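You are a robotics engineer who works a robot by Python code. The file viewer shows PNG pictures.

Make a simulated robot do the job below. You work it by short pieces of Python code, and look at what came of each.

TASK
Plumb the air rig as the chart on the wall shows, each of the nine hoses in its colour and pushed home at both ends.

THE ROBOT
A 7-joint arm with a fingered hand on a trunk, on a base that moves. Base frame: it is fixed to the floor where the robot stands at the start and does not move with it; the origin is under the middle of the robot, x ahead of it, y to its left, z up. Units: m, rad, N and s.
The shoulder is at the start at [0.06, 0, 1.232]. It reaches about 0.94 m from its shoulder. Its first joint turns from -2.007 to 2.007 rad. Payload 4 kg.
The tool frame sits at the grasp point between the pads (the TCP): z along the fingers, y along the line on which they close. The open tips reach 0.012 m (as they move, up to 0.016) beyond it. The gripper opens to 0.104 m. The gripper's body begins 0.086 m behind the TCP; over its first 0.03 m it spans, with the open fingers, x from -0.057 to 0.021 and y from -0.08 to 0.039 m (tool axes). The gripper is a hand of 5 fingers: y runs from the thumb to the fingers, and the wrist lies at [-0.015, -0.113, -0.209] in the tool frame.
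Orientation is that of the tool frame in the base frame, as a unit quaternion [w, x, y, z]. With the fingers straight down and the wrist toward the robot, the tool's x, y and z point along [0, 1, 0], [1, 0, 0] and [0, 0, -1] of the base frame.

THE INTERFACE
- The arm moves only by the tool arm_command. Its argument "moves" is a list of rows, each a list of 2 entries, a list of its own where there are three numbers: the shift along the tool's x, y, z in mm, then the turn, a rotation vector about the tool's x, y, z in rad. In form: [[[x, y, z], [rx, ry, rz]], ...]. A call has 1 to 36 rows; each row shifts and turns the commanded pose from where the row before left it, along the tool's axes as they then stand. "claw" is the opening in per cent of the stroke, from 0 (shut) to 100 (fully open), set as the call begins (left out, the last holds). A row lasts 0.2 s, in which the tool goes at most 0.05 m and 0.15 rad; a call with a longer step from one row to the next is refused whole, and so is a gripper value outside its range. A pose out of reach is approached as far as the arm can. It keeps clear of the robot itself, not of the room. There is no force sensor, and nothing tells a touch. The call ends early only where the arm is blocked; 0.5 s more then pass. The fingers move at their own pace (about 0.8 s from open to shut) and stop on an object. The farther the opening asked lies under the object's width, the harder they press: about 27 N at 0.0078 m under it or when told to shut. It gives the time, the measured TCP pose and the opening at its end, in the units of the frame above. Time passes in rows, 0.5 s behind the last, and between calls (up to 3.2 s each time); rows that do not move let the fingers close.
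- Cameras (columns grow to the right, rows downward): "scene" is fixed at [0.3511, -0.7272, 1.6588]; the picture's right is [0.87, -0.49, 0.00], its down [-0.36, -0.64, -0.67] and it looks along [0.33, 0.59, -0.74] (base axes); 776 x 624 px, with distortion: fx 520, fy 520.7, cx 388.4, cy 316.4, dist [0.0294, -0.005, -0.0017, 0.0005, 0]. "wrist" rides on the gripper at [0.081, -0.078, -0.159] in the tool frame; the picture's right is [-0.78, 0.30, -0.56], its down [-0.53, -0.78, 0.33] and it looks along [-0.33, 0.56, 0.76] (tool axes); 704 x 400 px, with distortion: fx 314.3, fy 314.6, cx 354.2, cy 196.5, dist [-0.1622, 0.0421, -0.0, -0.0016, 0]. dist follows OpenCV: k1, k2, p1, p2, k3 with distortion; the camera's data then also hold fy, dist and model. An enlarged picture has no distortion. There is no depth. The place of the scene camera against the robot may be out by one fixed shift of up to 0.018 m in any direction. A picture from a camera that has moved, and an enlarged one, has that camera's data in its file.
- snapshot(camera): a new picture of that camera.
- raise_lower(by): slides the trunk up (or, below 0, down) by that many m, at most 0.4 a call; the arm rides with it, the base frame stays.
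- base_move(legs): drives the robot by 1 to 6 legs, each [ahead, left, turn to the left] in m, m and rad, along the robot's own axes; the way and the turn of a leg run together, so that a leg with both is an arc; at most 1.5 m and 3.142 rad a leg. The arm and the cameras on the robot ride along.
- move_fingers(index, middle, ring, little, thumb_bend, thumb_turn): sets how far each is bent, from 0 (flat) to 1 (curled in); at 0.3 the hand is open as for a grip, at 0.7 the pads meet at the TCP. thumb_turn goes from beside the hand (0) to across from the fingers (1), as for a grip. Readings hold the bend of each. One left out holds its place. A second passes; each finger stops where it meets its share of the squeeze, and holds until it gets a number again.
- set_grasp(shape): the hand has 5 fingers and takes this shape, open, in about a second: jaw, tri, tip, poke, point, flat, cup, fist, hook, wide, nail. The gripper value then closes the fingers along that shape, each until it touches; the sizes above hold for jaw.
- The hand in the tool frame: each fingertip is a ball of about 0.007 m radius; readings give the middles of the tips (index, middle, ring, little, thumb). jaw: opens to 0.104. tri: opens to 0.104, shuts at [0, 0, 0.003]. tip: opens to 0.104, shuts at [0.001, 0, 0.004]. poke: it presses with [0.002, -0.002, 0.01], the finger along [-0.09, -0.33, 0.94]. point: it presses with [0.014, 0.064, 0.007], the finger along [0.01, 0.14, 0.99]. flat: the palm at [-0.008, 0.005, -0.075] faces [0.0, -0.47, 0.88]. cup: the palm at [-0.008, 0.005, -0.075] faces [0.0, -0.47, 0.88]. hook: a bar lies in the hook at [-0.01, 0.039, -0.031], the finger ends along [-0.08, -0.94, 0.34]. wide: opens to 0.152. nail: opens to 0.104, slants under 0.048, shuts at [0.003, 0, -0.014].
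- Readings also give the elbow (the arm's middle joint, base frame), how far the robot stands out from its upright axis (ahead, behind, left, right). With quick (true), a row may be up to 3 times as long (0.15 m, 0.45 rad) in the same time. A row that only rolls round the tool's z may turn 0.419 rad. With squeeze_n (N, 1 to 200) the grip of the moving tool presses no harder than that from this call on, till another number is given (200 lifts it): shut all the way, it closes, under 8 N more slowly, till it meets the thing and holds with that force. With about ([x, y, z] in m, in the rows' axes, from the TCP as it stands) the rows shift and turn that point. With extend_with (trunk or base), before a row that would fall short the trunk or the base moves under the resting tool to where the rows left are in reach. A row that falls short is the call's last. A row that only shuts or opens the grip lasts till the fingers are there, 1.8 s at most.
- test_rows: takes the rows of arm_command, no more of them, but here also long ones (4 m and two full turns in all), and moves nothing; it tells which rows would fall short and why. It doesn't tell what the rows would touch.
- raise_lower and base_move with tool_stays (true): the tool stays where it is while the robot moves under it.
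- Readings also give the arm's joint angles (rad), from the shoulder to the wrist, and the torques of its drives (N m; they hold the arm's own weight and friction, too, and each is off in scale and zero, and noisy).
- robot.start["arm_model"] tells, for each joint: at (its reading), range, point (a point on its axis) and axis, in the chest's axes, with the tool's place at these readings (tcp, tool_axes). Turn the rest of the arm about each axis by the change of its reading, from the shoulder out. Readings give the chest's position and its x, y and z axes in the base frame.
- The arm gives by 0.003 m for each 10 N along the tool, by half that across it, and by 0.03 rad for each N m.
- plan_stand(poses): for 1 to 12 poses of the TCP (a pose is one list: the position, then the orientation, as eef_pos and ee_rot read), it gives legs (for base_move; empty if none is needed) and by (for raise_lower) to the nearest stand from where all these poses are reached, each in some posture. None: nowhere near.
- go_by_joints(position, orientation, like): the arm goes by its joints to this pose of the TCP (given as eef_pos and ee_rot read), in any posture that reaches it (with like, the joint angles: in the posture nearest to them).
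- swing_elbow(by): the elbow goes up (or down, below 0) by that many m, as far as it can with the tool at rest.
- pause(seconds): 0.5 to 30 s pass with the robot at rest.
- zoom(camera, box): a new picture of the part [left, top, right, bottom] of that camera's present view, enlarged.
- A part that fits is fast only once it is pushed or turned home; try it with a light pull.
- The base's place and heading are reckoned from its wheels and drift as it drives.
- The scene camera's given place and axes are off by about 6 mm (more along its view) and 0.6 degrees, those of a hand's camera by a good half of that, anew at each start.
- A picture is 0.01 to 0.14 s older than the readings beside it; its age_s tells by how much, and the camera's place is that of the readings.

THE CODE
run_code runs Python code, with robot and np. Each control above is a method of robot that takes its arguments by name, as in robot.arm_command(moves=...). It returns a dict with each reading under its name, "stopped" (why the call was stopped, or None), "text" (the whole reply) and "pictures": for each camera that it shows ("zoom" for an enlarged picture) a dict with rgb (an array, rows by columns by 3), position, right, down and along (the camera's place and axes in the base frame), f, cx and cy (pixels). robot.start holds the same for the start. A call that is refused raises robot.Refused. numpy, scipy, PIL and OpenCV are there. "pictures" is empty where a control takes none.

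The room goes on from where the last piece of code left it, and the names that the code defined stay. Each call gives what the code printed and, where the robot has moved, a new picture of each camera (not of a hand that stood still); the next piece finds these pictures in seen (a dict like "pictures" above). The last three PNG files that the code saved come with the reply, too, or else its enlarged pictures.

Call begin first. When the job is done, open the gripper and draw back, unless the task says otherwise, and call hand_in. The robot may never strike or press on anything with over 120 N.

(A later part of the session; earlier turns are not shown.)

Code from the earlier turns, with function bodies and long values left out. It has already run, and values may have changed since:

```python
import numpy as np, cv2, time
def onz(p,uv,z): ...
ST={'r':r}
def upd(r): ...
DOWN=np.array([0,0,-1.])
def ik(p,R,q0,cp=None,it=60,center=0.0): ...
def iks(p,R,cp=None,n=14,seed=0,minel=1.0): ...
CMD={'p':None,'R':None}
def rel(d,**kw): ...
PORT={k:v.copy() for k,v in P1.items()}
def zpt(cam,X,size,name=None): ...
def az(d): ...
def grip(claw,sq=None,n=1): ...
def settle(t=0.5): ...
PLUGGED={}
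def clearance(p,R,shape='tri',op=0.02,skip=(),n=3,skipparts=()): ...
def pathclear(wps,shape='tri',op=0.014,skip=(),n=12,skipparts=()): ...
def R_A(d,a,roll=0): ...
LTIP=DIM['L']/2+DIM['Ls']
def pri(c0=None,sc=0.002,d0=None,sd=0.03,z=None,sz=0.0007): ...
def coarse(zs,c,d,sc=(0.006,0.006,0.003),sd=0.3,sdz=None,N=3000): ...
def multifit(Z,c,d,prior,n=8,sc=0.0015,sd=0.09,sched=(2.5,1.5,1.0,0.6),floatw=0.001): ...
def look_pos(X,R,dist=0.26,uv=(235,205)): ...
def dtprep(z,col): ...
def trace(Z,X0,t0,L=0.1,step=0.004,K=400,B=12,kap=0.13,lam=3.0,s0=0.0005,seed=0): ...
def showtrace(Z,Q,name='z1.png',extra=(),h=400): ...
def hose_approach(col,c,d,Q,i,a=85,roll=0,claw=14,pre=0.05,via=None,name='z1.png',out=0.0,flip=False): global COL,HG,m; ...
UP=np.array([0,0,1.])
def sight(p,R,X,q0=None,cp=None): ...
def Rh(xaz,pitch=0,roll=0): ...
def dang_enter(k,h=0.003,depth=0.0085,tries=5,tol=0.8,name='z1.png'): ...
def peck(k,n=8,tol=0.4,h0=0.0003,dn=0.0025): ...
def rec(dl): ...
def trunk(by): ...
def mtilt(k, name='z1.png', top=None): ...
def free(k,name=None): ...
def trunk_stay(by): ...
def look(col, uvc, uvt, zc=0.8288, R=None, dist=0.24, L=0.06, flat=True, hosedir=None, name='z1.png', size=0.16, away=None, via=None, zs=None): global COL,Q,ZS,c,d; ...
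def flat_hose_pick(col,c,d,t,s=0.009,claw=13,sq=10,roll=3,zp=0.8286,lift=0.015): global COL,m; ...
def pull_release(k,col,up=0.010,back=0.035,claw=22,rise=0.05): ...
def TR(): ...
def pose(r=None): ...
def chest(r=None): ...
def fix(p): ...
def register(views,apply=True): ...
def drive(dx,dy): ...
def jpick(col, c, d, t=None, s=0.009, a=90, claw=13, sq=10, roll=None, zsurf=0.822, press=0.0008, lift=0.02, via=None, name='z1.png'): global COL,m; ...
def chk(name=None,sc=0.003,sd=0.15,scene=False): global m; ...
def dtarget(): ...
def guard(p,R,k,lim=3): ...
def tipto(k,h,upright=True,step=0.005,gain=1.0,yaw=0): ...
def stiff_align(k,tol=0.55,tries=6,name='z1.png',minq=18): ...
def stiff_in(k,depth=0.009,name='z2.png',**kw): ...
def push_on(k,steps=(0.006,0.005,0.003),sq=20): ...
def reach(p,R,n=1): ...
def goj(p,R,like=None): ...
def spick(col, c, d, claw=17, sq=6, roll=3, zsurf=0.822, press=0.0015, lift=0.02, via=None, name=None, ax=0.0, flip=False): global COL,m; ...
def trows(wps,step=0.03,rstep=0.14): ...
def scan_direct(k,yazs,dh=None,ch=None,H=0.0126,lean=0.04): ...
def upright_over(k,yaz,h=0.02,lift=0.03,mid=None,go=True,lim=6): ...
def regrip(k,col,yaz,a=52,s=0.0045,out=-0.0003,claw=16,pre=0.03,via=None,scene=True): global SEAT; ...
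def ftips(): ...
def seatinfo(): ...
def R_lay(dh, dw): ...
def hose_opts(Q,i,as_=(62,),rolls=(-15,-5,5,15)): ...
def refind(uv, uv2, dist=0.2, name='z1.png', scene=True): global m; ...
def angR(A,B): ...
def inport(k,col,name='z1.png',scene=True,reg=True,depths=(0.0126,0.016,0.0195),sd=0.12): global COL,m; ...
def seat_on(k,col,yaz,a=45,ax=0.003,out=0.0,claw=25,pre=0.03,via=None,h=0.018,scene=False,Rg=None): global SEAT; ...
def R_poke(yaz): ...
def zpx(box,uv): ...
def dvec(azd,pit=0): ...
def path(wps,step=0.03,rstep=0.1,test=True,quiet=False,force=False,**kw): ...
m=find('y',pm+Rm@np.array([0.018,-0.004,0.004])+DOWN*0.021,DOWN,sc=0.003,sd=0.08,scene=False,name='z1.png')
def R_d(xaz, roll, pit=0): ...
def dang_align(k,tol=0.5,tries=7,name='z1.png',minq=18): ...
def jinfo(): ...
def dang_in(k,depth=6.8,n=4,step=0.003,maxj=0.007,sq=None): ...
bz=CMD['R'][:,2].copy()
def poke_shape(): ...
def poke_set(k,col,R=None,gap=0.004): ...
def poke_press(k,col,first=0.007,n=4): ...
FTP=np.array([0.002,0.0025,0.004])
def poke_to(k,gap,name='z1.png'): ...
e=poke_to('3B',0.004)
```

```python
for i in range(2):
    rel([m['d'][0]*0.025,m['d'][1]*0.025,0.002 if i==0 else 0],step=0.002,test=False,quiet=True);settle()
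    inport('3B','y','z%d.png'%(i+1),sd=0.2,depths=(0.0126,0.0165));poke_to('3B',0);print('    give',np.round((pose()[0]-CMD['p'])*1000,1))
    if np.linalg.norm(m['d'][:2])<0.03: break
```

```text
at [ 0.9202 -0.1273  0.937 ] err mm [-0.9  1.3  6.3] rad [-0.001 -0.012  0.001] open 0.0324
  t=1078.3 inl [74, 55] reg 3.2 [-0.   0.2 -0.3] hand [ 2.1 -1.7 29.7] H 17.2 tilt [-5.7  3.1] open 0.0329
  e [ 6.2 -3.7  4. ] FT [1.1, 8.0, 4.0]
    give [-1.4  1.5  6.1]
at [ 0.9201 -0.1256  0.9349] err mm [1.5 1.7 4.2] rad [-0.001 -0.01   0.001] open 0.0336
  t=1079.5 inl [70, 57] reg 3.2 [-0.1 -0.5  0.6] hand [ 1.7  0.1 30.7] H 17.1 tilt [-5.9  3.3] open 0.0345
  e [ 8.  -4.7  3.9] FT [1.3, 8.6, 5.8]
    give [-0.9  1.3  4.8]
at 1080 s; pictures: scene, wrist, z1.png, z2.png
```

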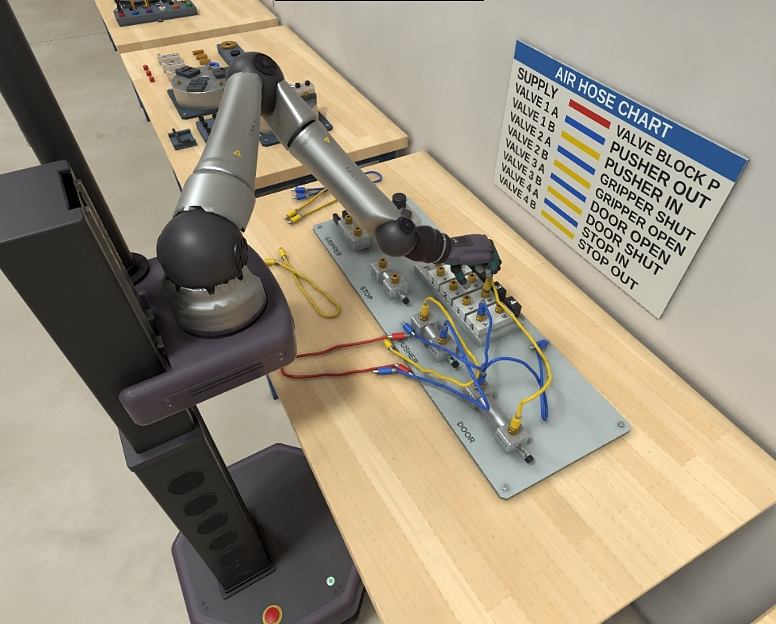

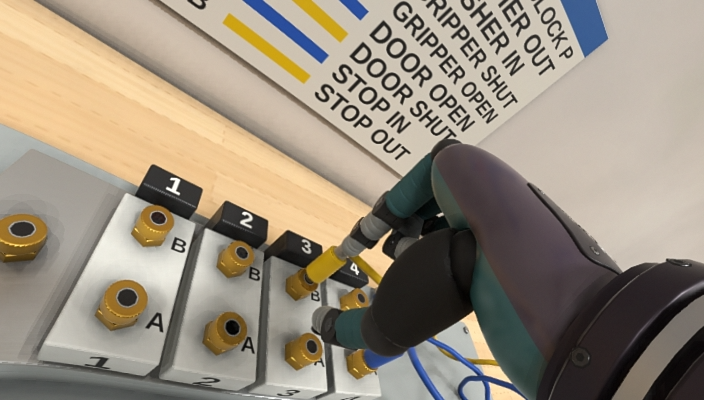

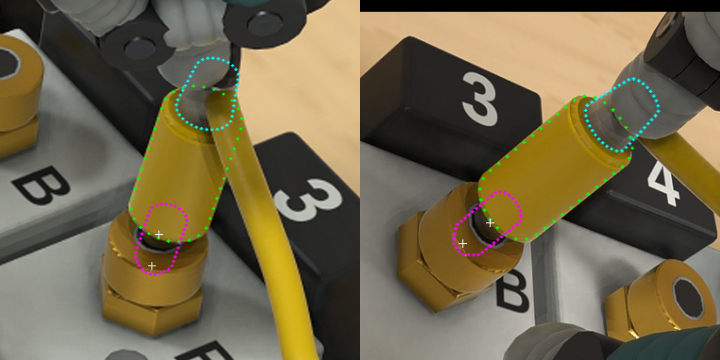

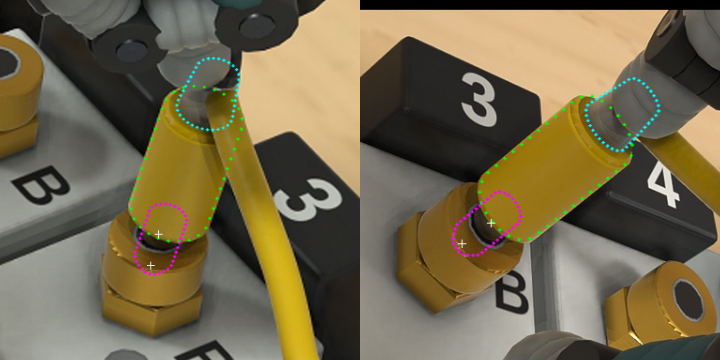

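```python
rel([0.003,-0.002,0.045],step=0.008,test=False,quiet=True)
upd(robot.set_grasp(shape='tri'));grip(23)
inport('3B','y','z1.png',sd=0.2,depths=(0.0175,))
TGC=np.array([-0.0005,0.0023,0.0036])
for xaz in (75,90,105,120):
  for roll,pit in ((0,0),(10,10),(5,15)):
    R=R_d(xaz,roll,pit);p=PORT['3B']+UP*0.020-R@TGC
    print(xaz,roll,pit,clearance(p,R,op=0.024,n=1,skip=('3B',)),clearance(p-UP*0.007,R,op=0.012,n=1,skip=('3B',)),sight(p,R,PORT['3B']+UP*0.003))
```

```text
t=1084.0 inl [61, 70] reg 3.1 [ 0.2  0.9 -0.8] hand [  6.7 -18.4  64.7] H 17.2 tilt [-2.6  1.8] open 0.0248
75 0 0 [(17.2, 'itip', 'sol')] [(11.8, 'itip', 'sol')] (5, 'ttip', 0.77)
75 10 10 [(15.9, 'ttip', '3A')] [(12.1, 'itip', 'sol')] (4, 'ttip', 0.7)
75 5 15 [(16.4, 'itip', 'sol')] [(10.6, 'itip', 'sol')] (5, 'ttip', 0.77)
90 0 0 [(17.3, 'mtip', 'sol')] [(12.4, 'mtip', 'sol')] (3, 'ttip', 0.77)
90 10 10 [(15.2, 'ttip', '3A')] [(13.0, 'itip', 'sol')] (2, 'ttip', 0.67)
90 5 15 [(16.4, 'ttip', '3A')] [(11.5, 'itip', 'sol')] (2, 'ttip', 0.72)
105 0 0 [(17.2, 'mtip', 'sol')] [(11.6, 'mtip', 'sol')] (0, 'ttip', 0.81)
105 10 10 [(16.4, 'ttip', '3A')] [(14.4, 'itip', 'sol')] (-1, 'ttip', 0.68)
105 5 15 [(17.2, 'itip', 'sol')] [(13.0, 'itip', 'sol')] (0, 'ttip', 0.7)
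120 0 0 [(17.1, 'mtip', 'sol')] [(11.3, 'mtip', 'sol')] (-2, 'ttip', 0.89)
120 10 10 [(19.3, 'ttip', '3A')] [(14.5, 'mtip', 'sol')] (-3, 'ttip', 0.73)
120 5 15 [(18.5, 'itip', 'sol')] [(14.3, 'mtip', 'sol')] (-3, 'ttip', 0.73)
at 1084 s; pictures: scene, wrist, z1.png
```

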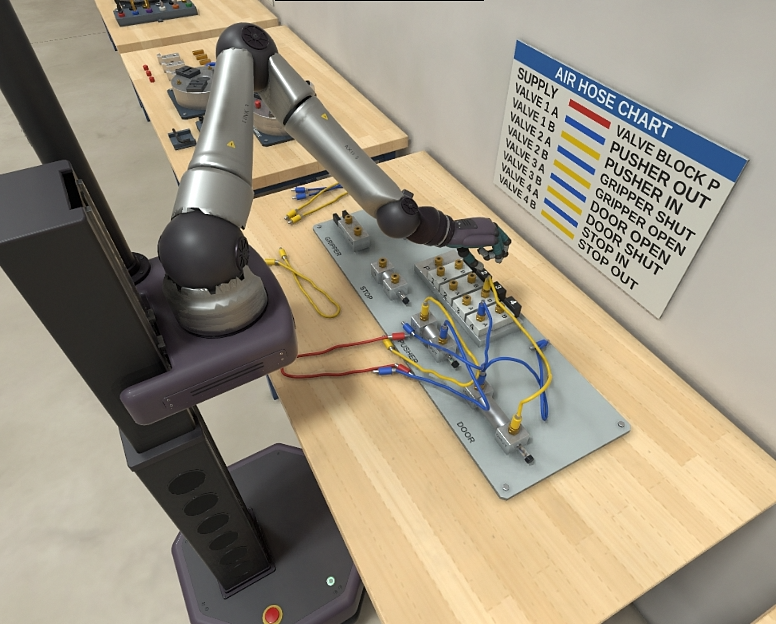

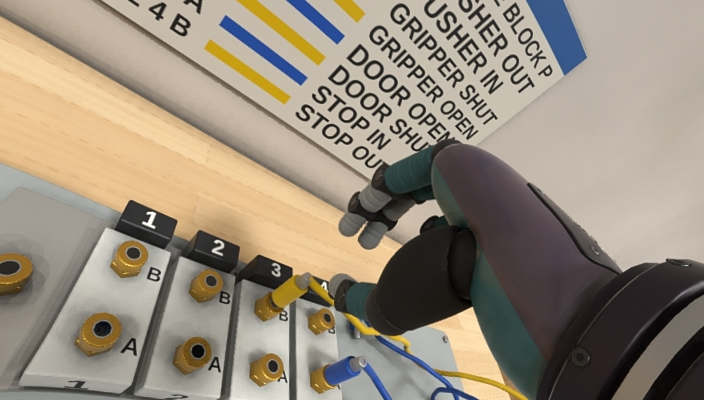

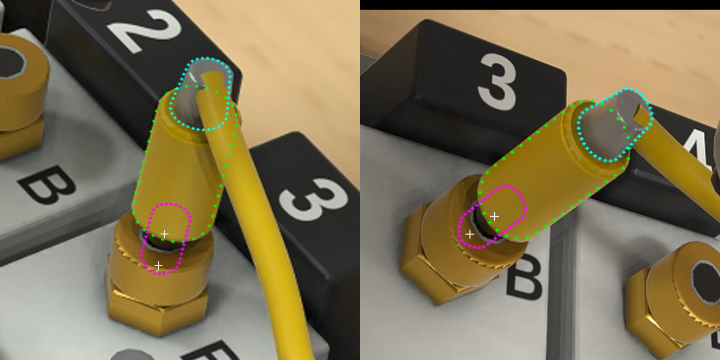

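```python
def chuck_on(k,col,xaz,roll=5,pit=10,claw=23,hg=0.002,via=None):
    global SEAT
    P=PORT[k];R=R_d(xaz,roll,pit);h=m['h']/1000
    def tgt():
        cc=m['c'].copy();cc[:2]=0.4*cc[:2]+0.6*P[:2];return cc+UP*hg
    pg=tgt()-R@TGC;b=np.clip(CMD['p']-m['pt'],-0.005,0.005)
    wps=(via or [])+[(np.r_[(pg+b)[:2],max(CMD['p'][2],pg[2]+0.045)],R,0.015),(pg+b+UP*0.03,R,0.01)]
    print(' clear',clearance(pg,R,op=0.024,n=1,skip=(k,)),clearance(pg-UP*0.007,R,op=0.012,n=1,skip=(k,)))
    path(wps,claw=claw,rstep=0.12,quiet=True);settle()
    inport(k,col,None,sd=0.1,depths=(h,));e=tgt()-(m['pt']+m['Rt']@TGC);print('   e',np.round(e*1000,1))
    if np.linalg.norm(e[:2])>0.008: raise RuntimeError('far off')
    X=tgt();off=m['pt']-pose()[0]
    path([(CMD['p']+[e[0],e[1],-0.004],None,0.004),(CMD['p']+e,None,0.006)],test=False,quiet=True);settle()
    pm,Rm=pose();e=X-(pm+off+Rm@TGC);print('   e(kin)',np.round(e*1000,1))
    if np.linalg.norm(e)>0.0012: rel(e,test=False,quiet=True);settle()
    pm,Rm=pose();e=X-(pm+off+Rm@TGC);print('   e(kin)',np.round(e*1000,1))
    SEAT=dict(ap=DOWN,p=CMD['p'].copy(),h=h*1000)
    zpt('wrist',P+UP*0.02,0.11,'z1.png');zpt('scene',P+UP*0.02,0.11,'z2.png')
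chuck_on('3B','y',100)
```

```text
clear [(16.7, 'ttip', '3A')] [(12.1, 'itip', 'sol')]
  t=1086.8 inl [64, 68] reg 2.8 [0.3 0.5 0.1] hand [ 5.6 -0.8 34.1] H 17.5 tilt [-2.8  2.1] open 0.0246
   e [ -1.2   1.1 -29.2]
   e(kin) [ 1.9  1.8 -3.8]
   e(kin) [ 0.3 -0.3  0.4]
at 1090 s; pictures: scene, wrist, z1.png, z2.png
```

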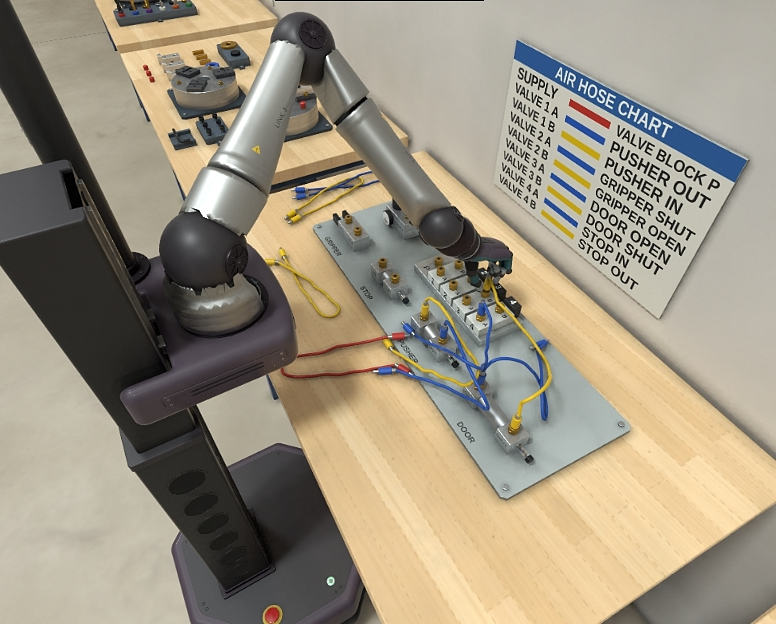

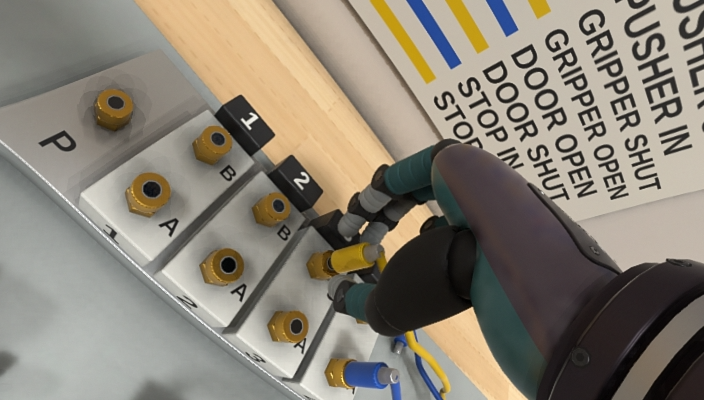

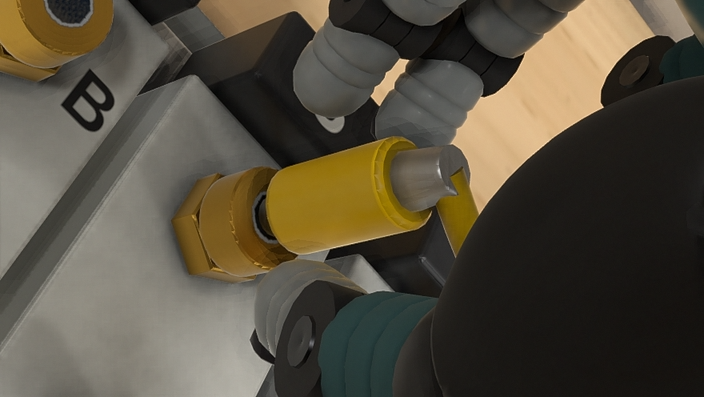

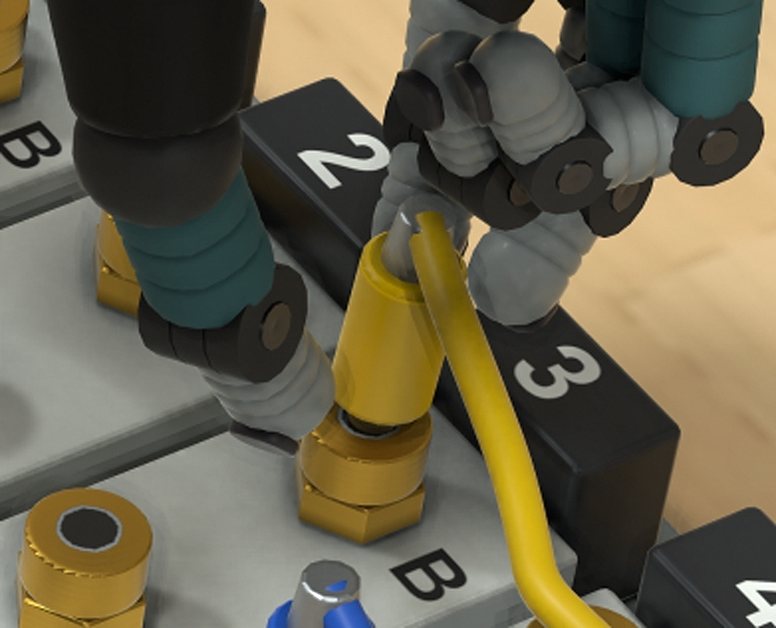

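```python
inport('3B','y',None,sd=0.1,depths=(0.0175,))
cc=m['c'].copy();cc[:2]=0.4*cc[:2]+0.6*PORT['3B'][:2];e=cc+UP*0.002-(m['pt']+m['Rt']@TGC);print(np.round(e*1000,1))
if np.linalg.norm(e)>0.0012: rel(e,test=False,quiet=True);settle()
def cpush(k,col,over=0.007,sq=16,n=3):
    dn=m['h']/1000-0.0126
    grip(0,sq=sq);print('  ',ftips(),ST['r']['opening'])
    rel(DOWN*(dn+over),step=0.003,test=False,quiet=True);settle()
    for i in range(n):
        inport(k,col,'z1.png',sd=0.1,depths=(0.0126,0.016));print('    give',np.round((pose()[0]-CMD['p'])*1000,1))
        if m['h']<13.2: return True
        if (pose()[0]-CMD['p'])[2]>0.012: return False
        if i<n-1: rel([m['d'][0]*0.025,m['d'][1]*0.025,-0.003],step=0.003,test=False,quiet=True);settle()
    return False
print(cpush('3B','y'))
```

```text
t=1090.1 inl [67, 86] reg 2.8 [-0.1  0.9 -0.6] hand [-2.3  1.6  4.5] H 17.9 tilt [-2.5  2.2] open 0.0246
[-1.  -1.3  1.3]
   [[9.0, 8.8, 4.2], [-9.2, 12.1, 4.2], [-0.3, -11.4, 2.9]] 0.0064
at [ 0.9265 -0.126   0.9074] err mm [-0.8  2.3  7.4] rad [ 0.002 -0.003 -0.002] open 0.0072
  t=1094.7 inl [43, 50] reg 2.9 [ 0.  -0.8  0.4] hand [-1.7  1.3  4.4] H 13.4 tilt [-0.7  2.3] open 0.0072
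    give [-0.8  2.4  7.3]
at [ 0.9259 -0.1263  0.9068] err mm [-1.1  1.   9.8] rad [-0.    -0.006 -0.003] open 0.0071
  t=1096.0 inl [68, 21] reg 2.7 [ 1.2 -0.8  1.7] hand [-1.6  1.   5.4] H 12.8 tilt [0.3 0.2] open 0.0071
    give [-1.2  1.2  9.8]
True
at 1096 s; pictures: scene, wrist, z1.png
```

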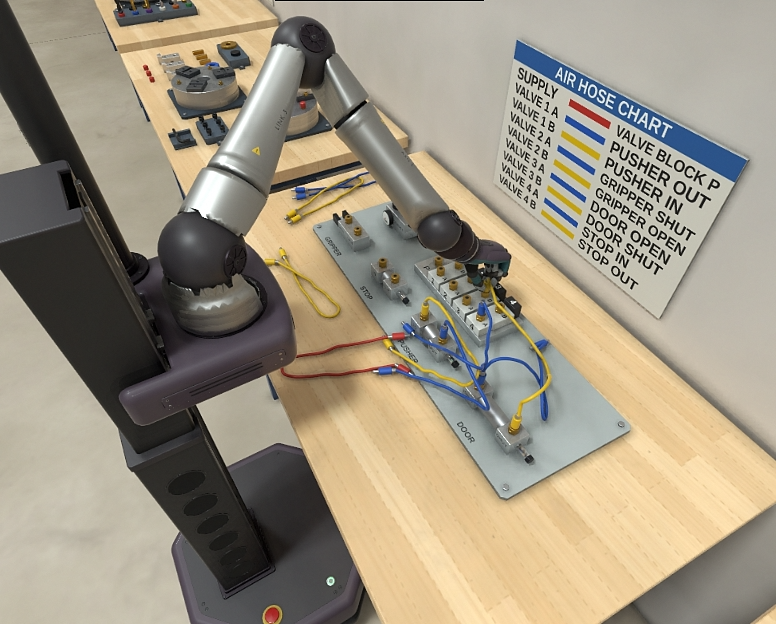

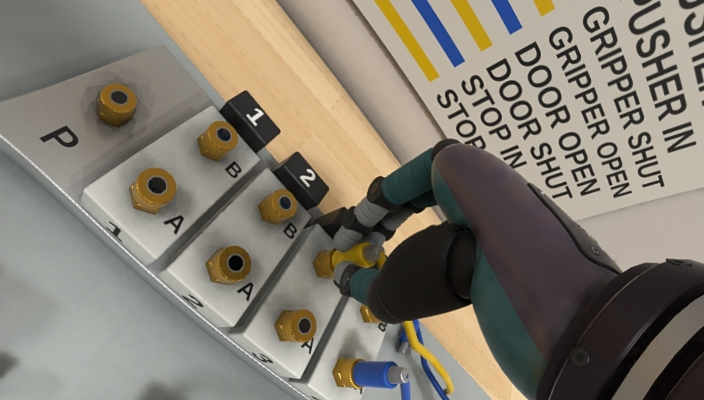

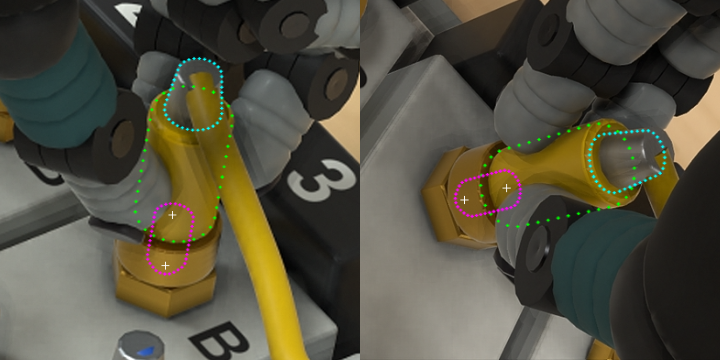

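```python
def cpull(k,col,pull=0.003,claw=23,rise=0.05):
    g=(pose()[0]-CMD['p'])[2];z0=pose()[0][2]
    rel(UP*(g+pull),step=0.004,test=False,quiet=True);settle();print('   pull: hand rose %.1f mm, give %.1f'%((pose()[0][2]-z0)*1000,(pose()[0]-CMD['p'])[2]*1000))
    rel(DOWN*(pull+0.001),step=0.004,test=False,quiet=True);grip(claw)
    rel(UP*rise,step=0.01,test=False,quiet=True);settle()
    inport(k,col,'z3.png',sd=0.1,depths=(0.0126,0.016))
    if m['h']<13.2: PLUGGED[k]=col
    print(PLUGGED)
cpull('3B','y')
```

```text
pull: hand rose 1.0 mm, give -2.0
  t=1102.3 inl [64, 74] reg 2.8 [-0.1  0.6 -0.3] hand [ 6.8 -3.2 53.4] H 12.7 tilt [0.  0.9] open 0.0235
{'DO': 'b', 'DS': 'y', 'PI': 'y', 'PO': 'b', '4A': 'b', '3B': 'y'}
at 1102 s; pictures: scene, wrist, z3.png
```

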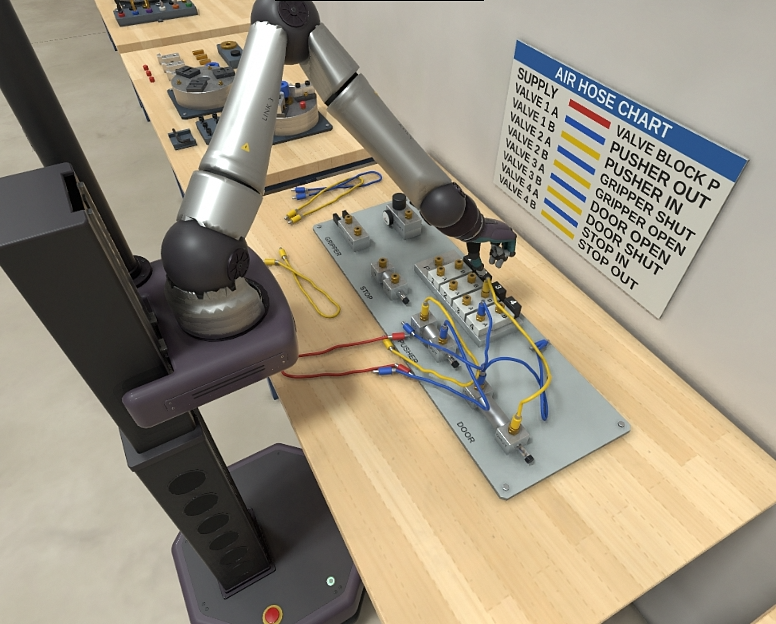

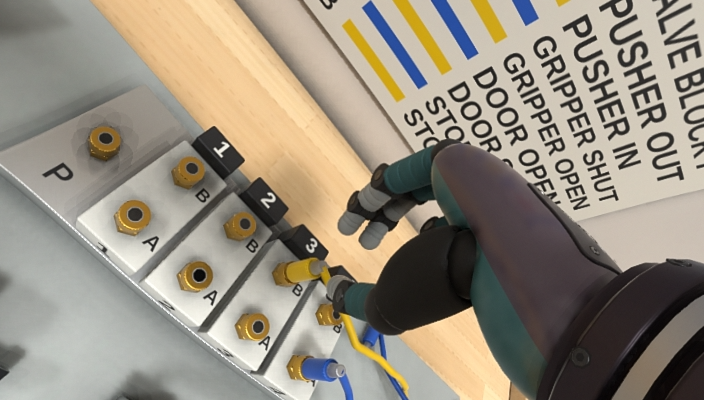

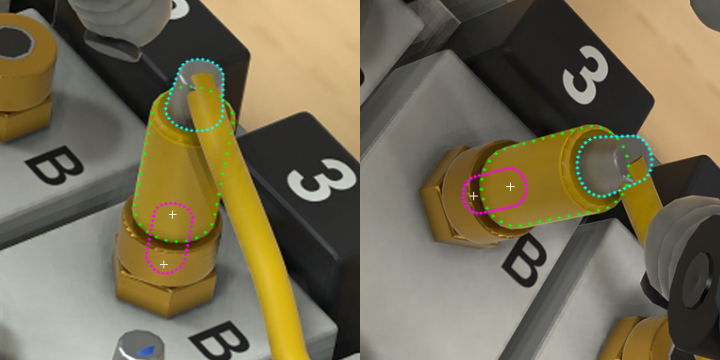

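```python
Rg=R_A(dvec(60),90)
X=np.array([0.95,-0.28,0.84]);p=look_pos(X,Rg,0.30,uv=(230,200));print(p)
path([(CMD['p']+UP*0.03,None),(p+UP*0.03,Rg),(p,Rg)],step=0.03,rstep=0.12);settle()
zpt('wrist',X,0.22,'z1.png');zpt('scene',X,0.25,'z2.png');
```

```text
[ 0.8752 -0.3218  0.9583]
at [ 0.8737 -0.3227  0.9573] err mm [-1.5 -0.9 -1. ] rad [ 0.    -0.     0.001] open 0.0235
at 1105 s; pictures: scene, wrist, z1.png, z2.png
```

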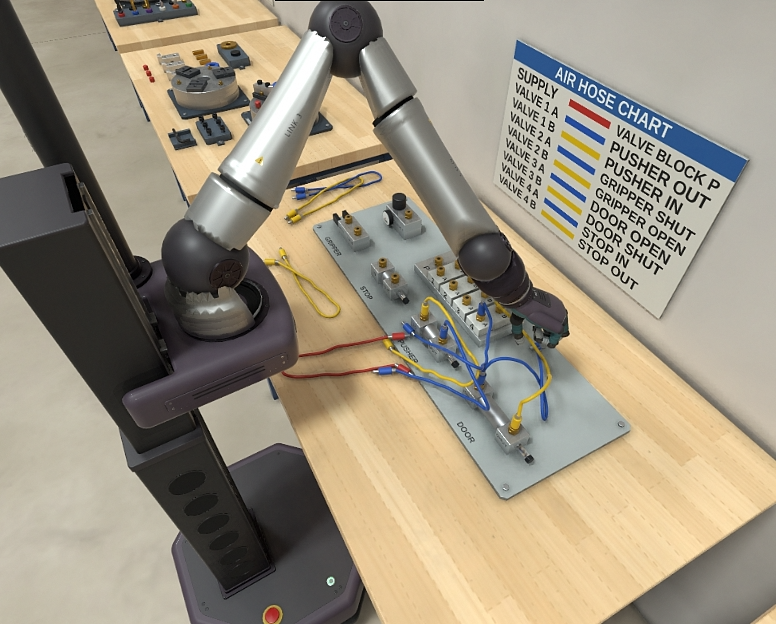

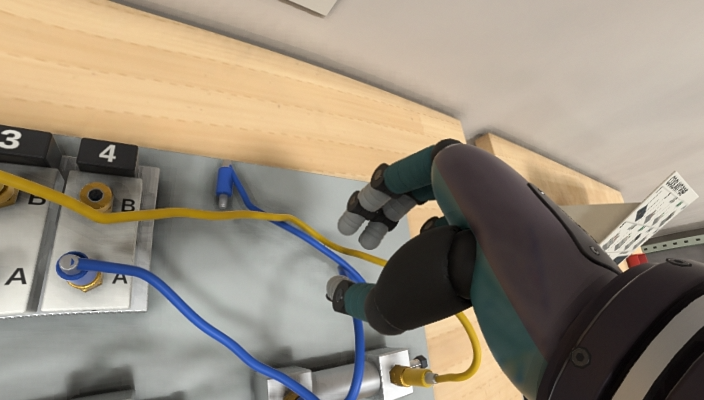

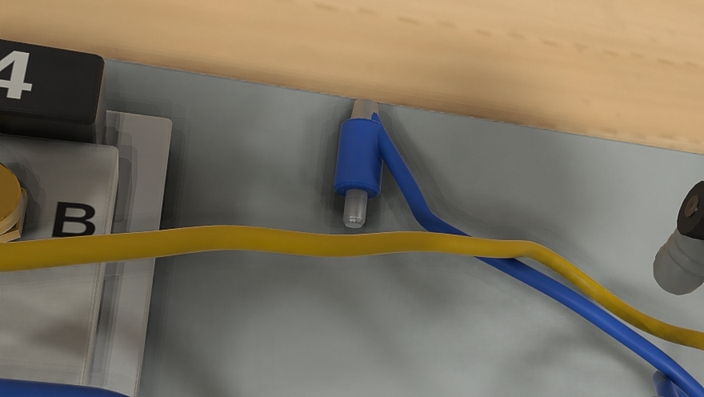

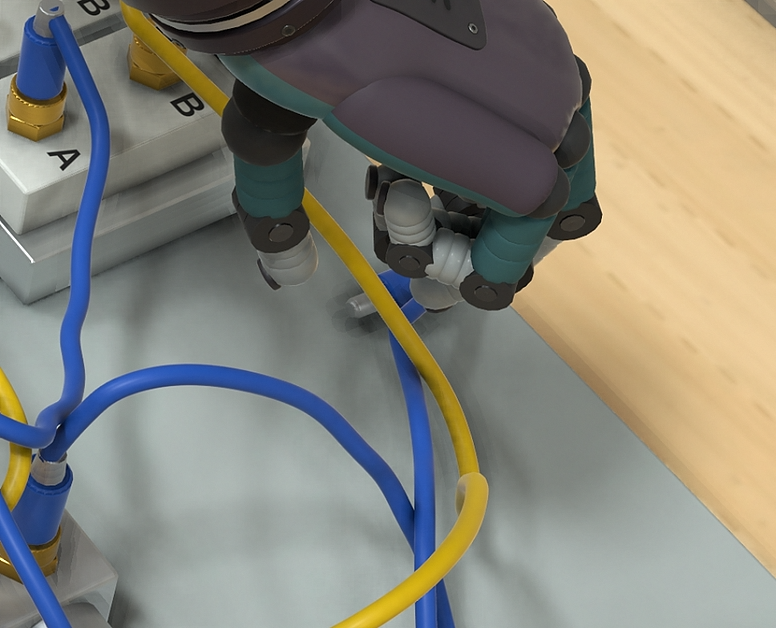

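```python
X=np.array([0.92,-0.27,0.86])
wy=zpt('wrist',X,0.36)
p_here=CMD['p'].copy()
path([(np.array([0.90,-0.05,1.06]),None)],step=0.04,quiet=True);settle()
zs=zpt('scene',X,0.42,'z2.png')
Zb=[dtprep(copy.deepcopy(zs),'b'),dtprep(copy.deepcopy(wy),'b')] if 'copy' in globals() else None
import copy
Zb=[dtprep(copy.deepcopy(zs),'b'),dtprep(copy.deepcopy(wy),'b')];Zy=[dtprep(copy.deepcopy(zs),'y'),dtprep(copy.deepcopy(wy),'y')]
Qy,sy=trace(Zy,PORT['3B']+[0,-0.004,0.033],np.array([-0.1,-1,-0.2]),0.22)
print(np.round(np.c_[Qy,sy][::4],3))
showtrace(Zy,Qy,'z1.png',h=420)
```

```text
[[ 0.927 -0.132  0.922  0.103]
 [ 0.922 -0.146  0.919  1.005]
 [ 0.917 -0.161  0.918  0.946]
 [ 0.911 -0.176  0.916  0.83 ]
 [ 0.906 -0.191  0.913  0.854]
 [ 0.909 -0.206  0.91   0.912]
 [ 0.912 -0.221  0.906  0.842]
 [ 0.915 -0.237  0.902  0.803]
 [ 0.915 -0.252  0.899  0.814]
 [ 0.917 -0.267  0.894  0.736]
 [ 0.92  -0.281  0.887  0.744]
 [ 0.922 -0.296  0.88   0.712]
 [ 0.924 -0.31   0.872  0.697]
 [ 0.926 -0.323  0.864  0.59 ]]
at 1108 s; pictures: scene, wrist, z2.png, z1.png
```

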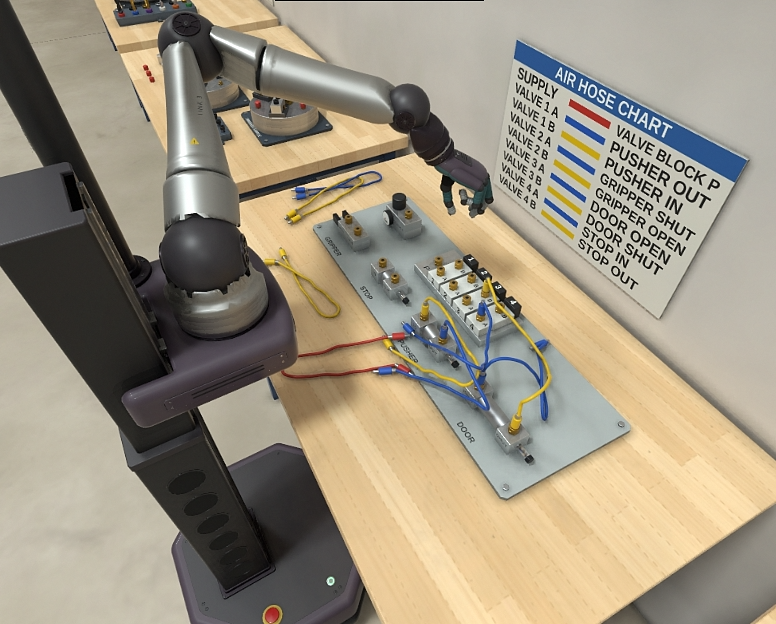

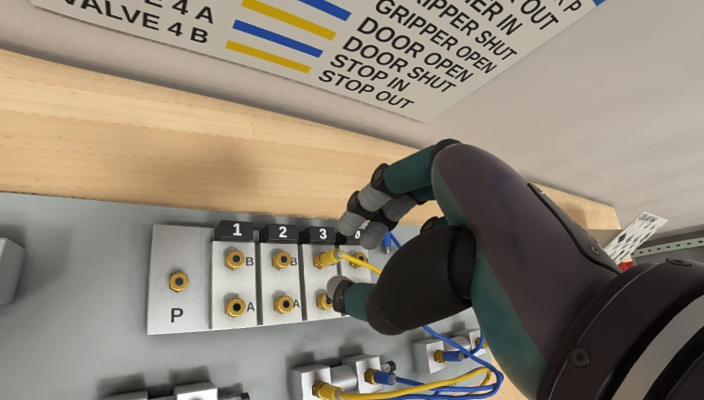

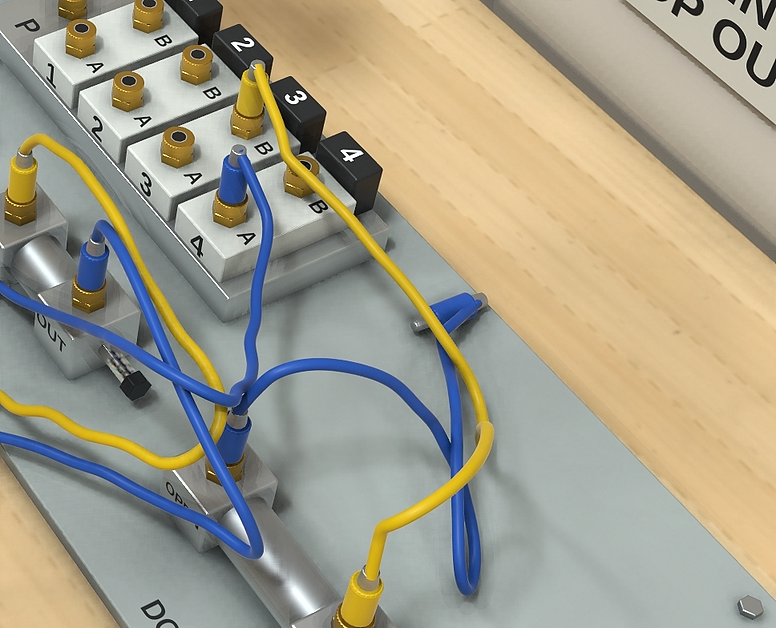

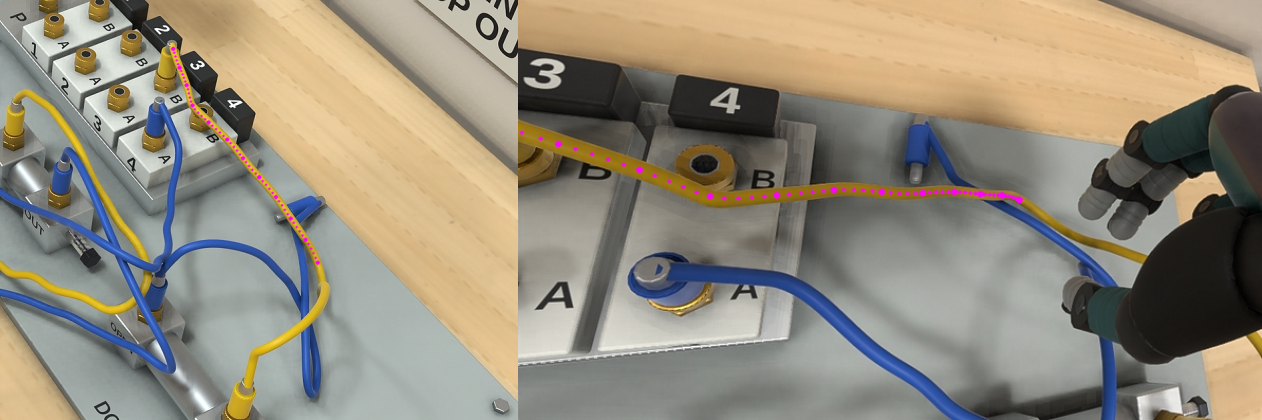

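```python
c0=onz(zs,(455,310),0.8368);print(c0)
c1,d1,s=coarse(Zb,c0,dvec(182),(0.004,0.004,0.002),0.2,0.06)
c,d,q=multifit(Zb,c1,d1,pri(c1,0.003,d1,0.2,z=0.8368,sz=0.001),n=2);print(c,az(d),q)
top=c-d*0.021
Q,s_=trace(Zb,top+dvec(208,10)*0.014,dvec(208,10),0.2)
print(np.round(np.c_[Q,s_][::3],3))
showtrace(Zb,Q,'z1.png',extra=[c,c+d*LTIP,top],h=420)
```

```text
[ 0.9694 -0.2735  0.8368]
[ 0.9686 -0.2736  0.8375] 175.14055185593259 [42, 50]
[[ 0.976 -0.279  0.839  1.045]
 [ 0.966 -0.282  0.844  1.05 ]
 [ 0.956 -0.284  0.85   1.027]
 [ 0.947 -0.285  0.858  1.011]
 [ 0.939 -0.285  0.867  0.907]
 [ 0.932 -0.287  0.875  0.412]
 [ 0.926 -0.292  0.884  0.06 ]
 [ 0.922 -0.3    0.893  0.225]
 [ 0.919 -0.308  0.902  0.225]
 [ 0.916 -0.316  0.91   0.225]
 [ 0.913 -0.323  0.919  0.225]
 [ 0.908 -0.328  0.929  0.225]
 [ 0.902 -0.332  0.938  0.225]
 [ 0.895 -0.336  0.947  0.225]
 [ 0.888 -0.34   0.957  0.225]
 [ 0.882 -0.344  0.966  0.225]
 [ 0.875 -0.348  0.975  0.225]]
at 1108 s; pictures: z1.png
```

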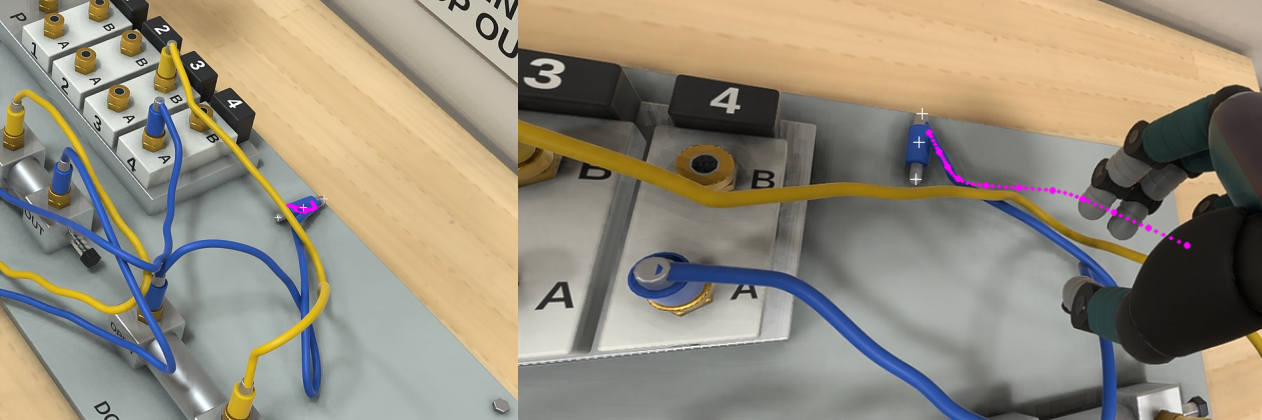

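```python
Rg=R_A(dvec(30),90);X=np.array([0.965,-0.28,0.838]);p=look_pos(X,Rg,0.27,uv=(260,230));print(p,pathclear([(p,Rg)]))
zs2=zpt('scene',X,0.14)
path([(p+UP*0.04,Rg),(p,Rg)],step=0.03,rstep=0.12,quiet=True);settle()
Zb=[dtprep(zs2,'b'),dtprep(zpt('wrist',X,0.14),'b')]
c,d,q=multifit(Zb,c,d,pri(c,0.003,d,0.2,z=0.8368,sz=0.001),n=2);print(c,az(d),q)
top=c-d*0.020
Q,s_=trace(Zb,top+dvec(205,0)*0.016,dvec(205,0),0.032,kap=0.06)
print(np.round(np.c_[Q,s_],3))
showtrace(Zb,Q,'z1.png',extra=[c,c+d*LTIP,top],h=420)
```

```text
[ 0.9173 -0.2813  0.9296] [(29.2, 'ttip', '4Ahose', 0.67)]
TEST: would fall short: row 7, 8, 9 (row 7: joint 7 at its end (1 is at the shoulder); short by 0.028 m and 0.052 rad; another posture of the arm reaches the last pose; with extend_with the robot looks for a place from which the rows are in reach)
Traceback (most recent call last):
  File "code250", line 3, in <module>
    path([(p+UP*0.04,Rg),(p,Rg)],step=0.03,rstep=0.12,quiet=True);settle()
    ~~~~^^^^^^^^^^^^^^^^^^^^^^^^^^^^^^^^^^^^^^^^^^^^^^^^^^^^^^^^^
  File "code230", line 16, in path
    return _path0(wps,step=step,rstep=rstep,test=test,quiet=quiet,**kw)
  File "code8", line 28, in path
    raise RuntimeError('unreachable')
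RuntimeError: unreachable
at 1108 s; pictures: scene, wrist, 1962_zoom.png
```

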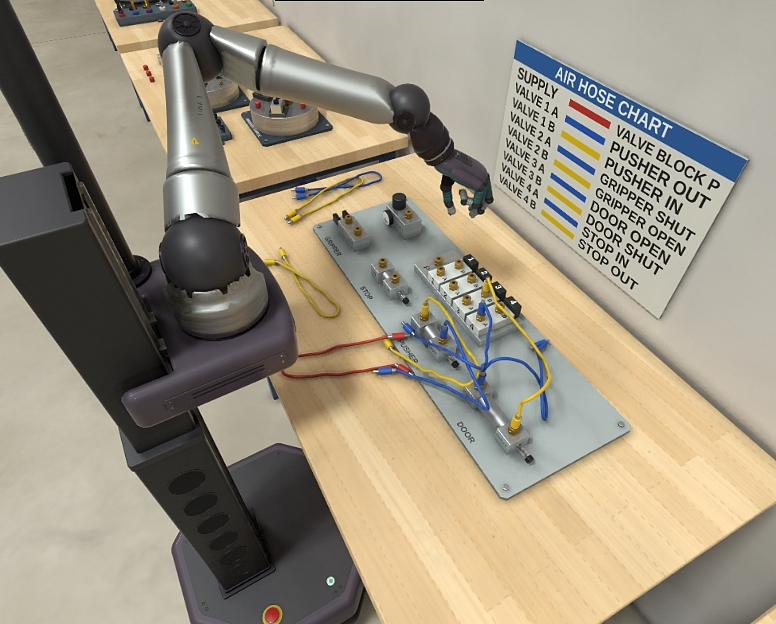

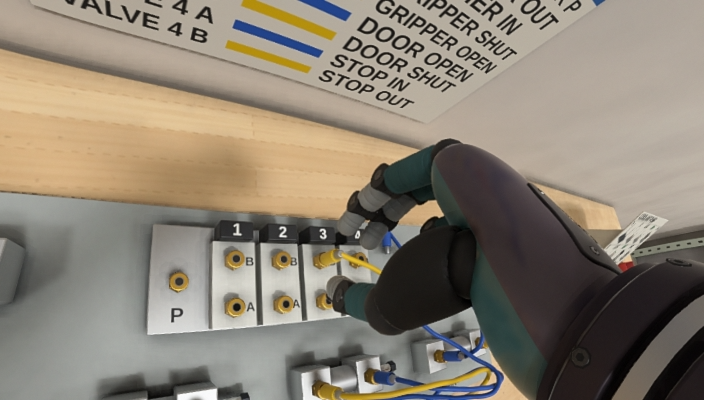

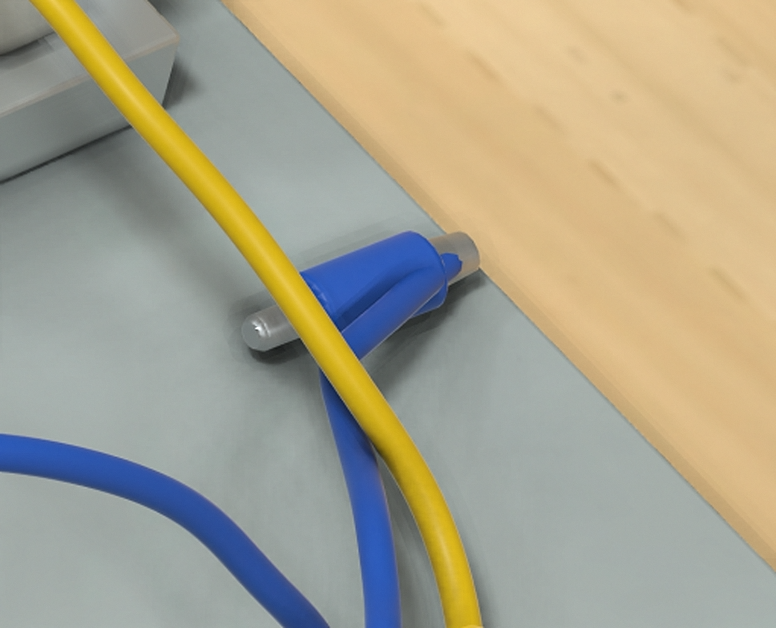

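```python
def hop(p,R,zs=1.03,tgt=None):
    # to p,R in free air (z>=zs), in a posture with good margins for tgt
    p=np.array(p,float);p[2]=max(p[2],zs)
    if CMD['p'][2]<zs-0.005: path([(np.r_[CMD['p'][:2],zs],None)],step=0.03,quiet=True)
    pt,Rt=(p,R) if tgt is None else tgt
    s=[o for o in iks(np.array(pt),Rt,n=10,minel=1.08) if abs(o[1][4])<1.7]
    s.sort(key=lambda o:-(min(o[0],0.8)-0.15*abs(o[1][2])-0.1*abs(o[1][4])))
    q,e,el=ik(p,R,s[0][1],center=0.3);print('  like',np.round(q,2),round(e,4))
    goj(p,R,q)
hop(p+[0,0.03,0],Rg,tgt=(p,Rg))
path([(p+UP*0.04,Rg),(p,Rg)],step=0.03,rstep=0.12,quiet=True);settle()
Zb=[dtprep(zs2,'b'),dtprep(zpt('wrist',X,0.14),'b')]
c,d,q=multifit(Zb,c,d,pri(c,0.003,d,0.2,z=0.8368,sz=0.001),n=2);print(c,az(d),q)
top=c-d*0.020
Q,s_=trace(Zb,top+dvec(205,0)*0.016,dvec(205,0),0.032,kap=0.06)
print(np.round(np.c_[Q,s_],3))
showtrace(Zb,Q,'z1.png',extra=[c,c+d*LTIP,top],h=420)
```

```text
like [-0.3   0.65 -0.57  1.76 -0.42  0.44  1.3 ] 0.0
q [-0.32  0.65 -0.59  1.77 -0.4   0.44  1.28]
[ 0.9683 -0.2734  0.8365] 175.16681779718016 [52, 46]
[[ 0.974 -0.279  0.837  1.05 ]
 [ 0.971 -0.28   0.838  0.88 ]
 [ 0.967 -0.282  0.839  0.783]
 [ 0.963 -0.283  0.84   0.709]
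 [ 0.96  -0.285  0.841  0.704]
 [ 0.957 -0.286  0.843  0.723]
 [ 0.954 -0.287  0.844  0.788]
 [ 0.951 -0.288  0.846  0.834]
 [ 0.948 -0.288  0.848  0.587]]
at 1113 s; pictures: scene, wrist, z1.png
```

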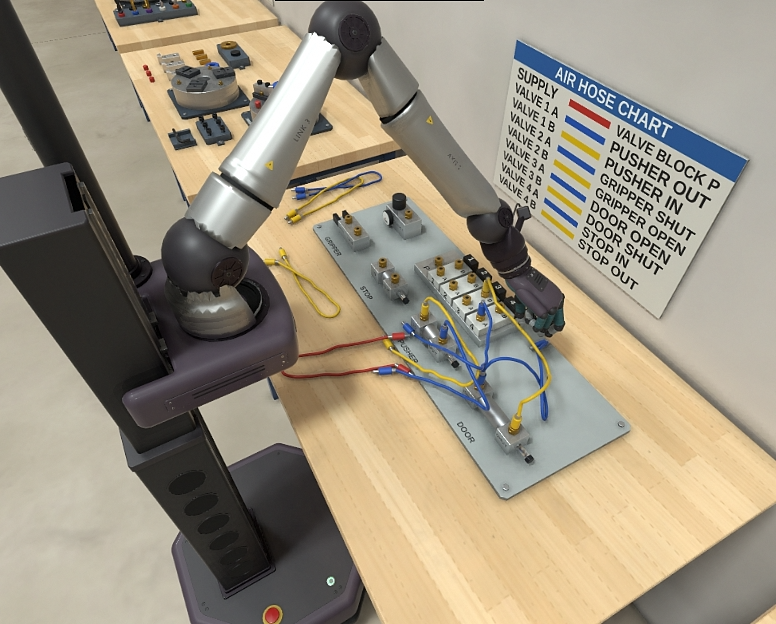

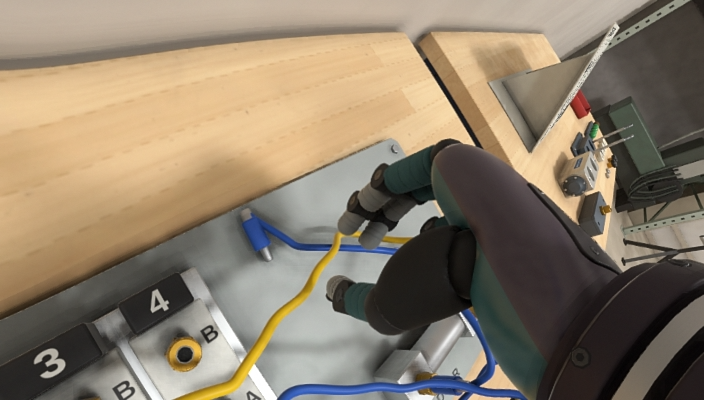

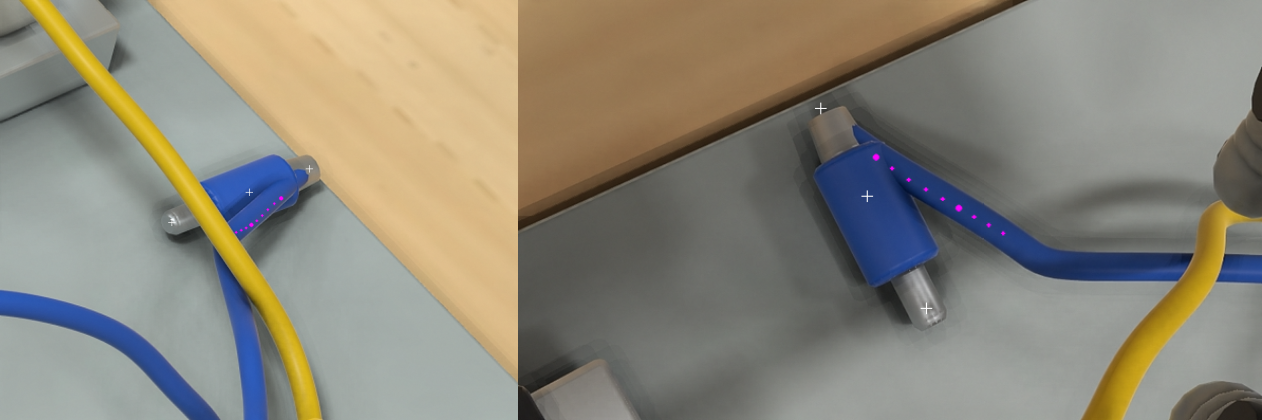

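```python
Qs=np.array([[0.974,-0.279,0.837]])+np.outer(np.arange(10)*0.004,dvec(203,17))
print(np.round(Qs[[0,5,7]],4))
for i,q_ in enumerate(Q): pass
showtrace(Zb,Qs,'z2.png',h=420)
hose_opts(Qs,5,as_=(100,),rolls=(0,6))
hose_approach('b',c,d,Qs,5,a=100,roll=5,claw=11,pre=0.05,via=[(CMD['p']+[0.04,0,0.01],None)])
```

```text
[[ 0.974  -0.279   0.837 ]
 [ 0.9564 -0.2865  0.8428]
 [ 0.9494 -0.2895  0.8452]]
100 0 [(1.7, 'itip', 'panel'), (4.5, 'ttip', 'panel'), (7.2, 'idip', 'panel')] 0.0 1.03 [-0.2  1.4 -0.5  1.1 -0.3  0.9  1.3]
100 6 [(0.3, 'itip', 'panel'), (4.2, 'idip', 'panel'), (6.0, 'ttip', 'panel')] 0.0 0.97 [-0.1  1.3 -0.4  1.  -0.3  1.   1.2]
 clear [(71.4, 'tpip', '4Ahose', 0.08), (45.1, 'itip', 'panel', 1.0), (14.9, 'itip', 'panel', 1.0), (0.7, 'itip', 'panel', 1.0)]
  t=1115.3 locate score 0.90 inl [94] shift [-1.6 -1.2  1.6] hand [15.  -6.2 18.3] a=-60.4 dy=-0.44
  t=1116.9 locate score 0.62 inl [19] shift [-3.1 -0.7  3.3] hand [15.6 -8.2  3.9] a=-59.7 dy=-0.42
   e [-1.3 -1.6  1.4]
Traceback (most recent call last):
  File "code252", line 6, in <module>
    hose_approach('b',c,d,Qs,5,a=100,roll=5,claw=11,pre=0.05,via=[(CMD['p']+[0.04,0,0.01],None)])
    ~~~~~~~~~~~~~^^^^^^^^^^^^^^^^^^^^^^^^^^^^^^^^^^^^^^^^^^^^^^^^^^^^^^^^^^^^^^^^^^^^^^^^^^^^^^^^
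  File "code105", line 11, in hose_approach
    if np.linalg.norm(m['shift'])>0.004 or m['q'][0]<15: raise RuntimeError('plug moved?')
                                                         ^^^^^^^^^^^^^^^^^^^^^^^^^^^^^^^^^
RuntimeError: plug moved?
at 1117 s; pictures: scene, wrist, z2.png
```

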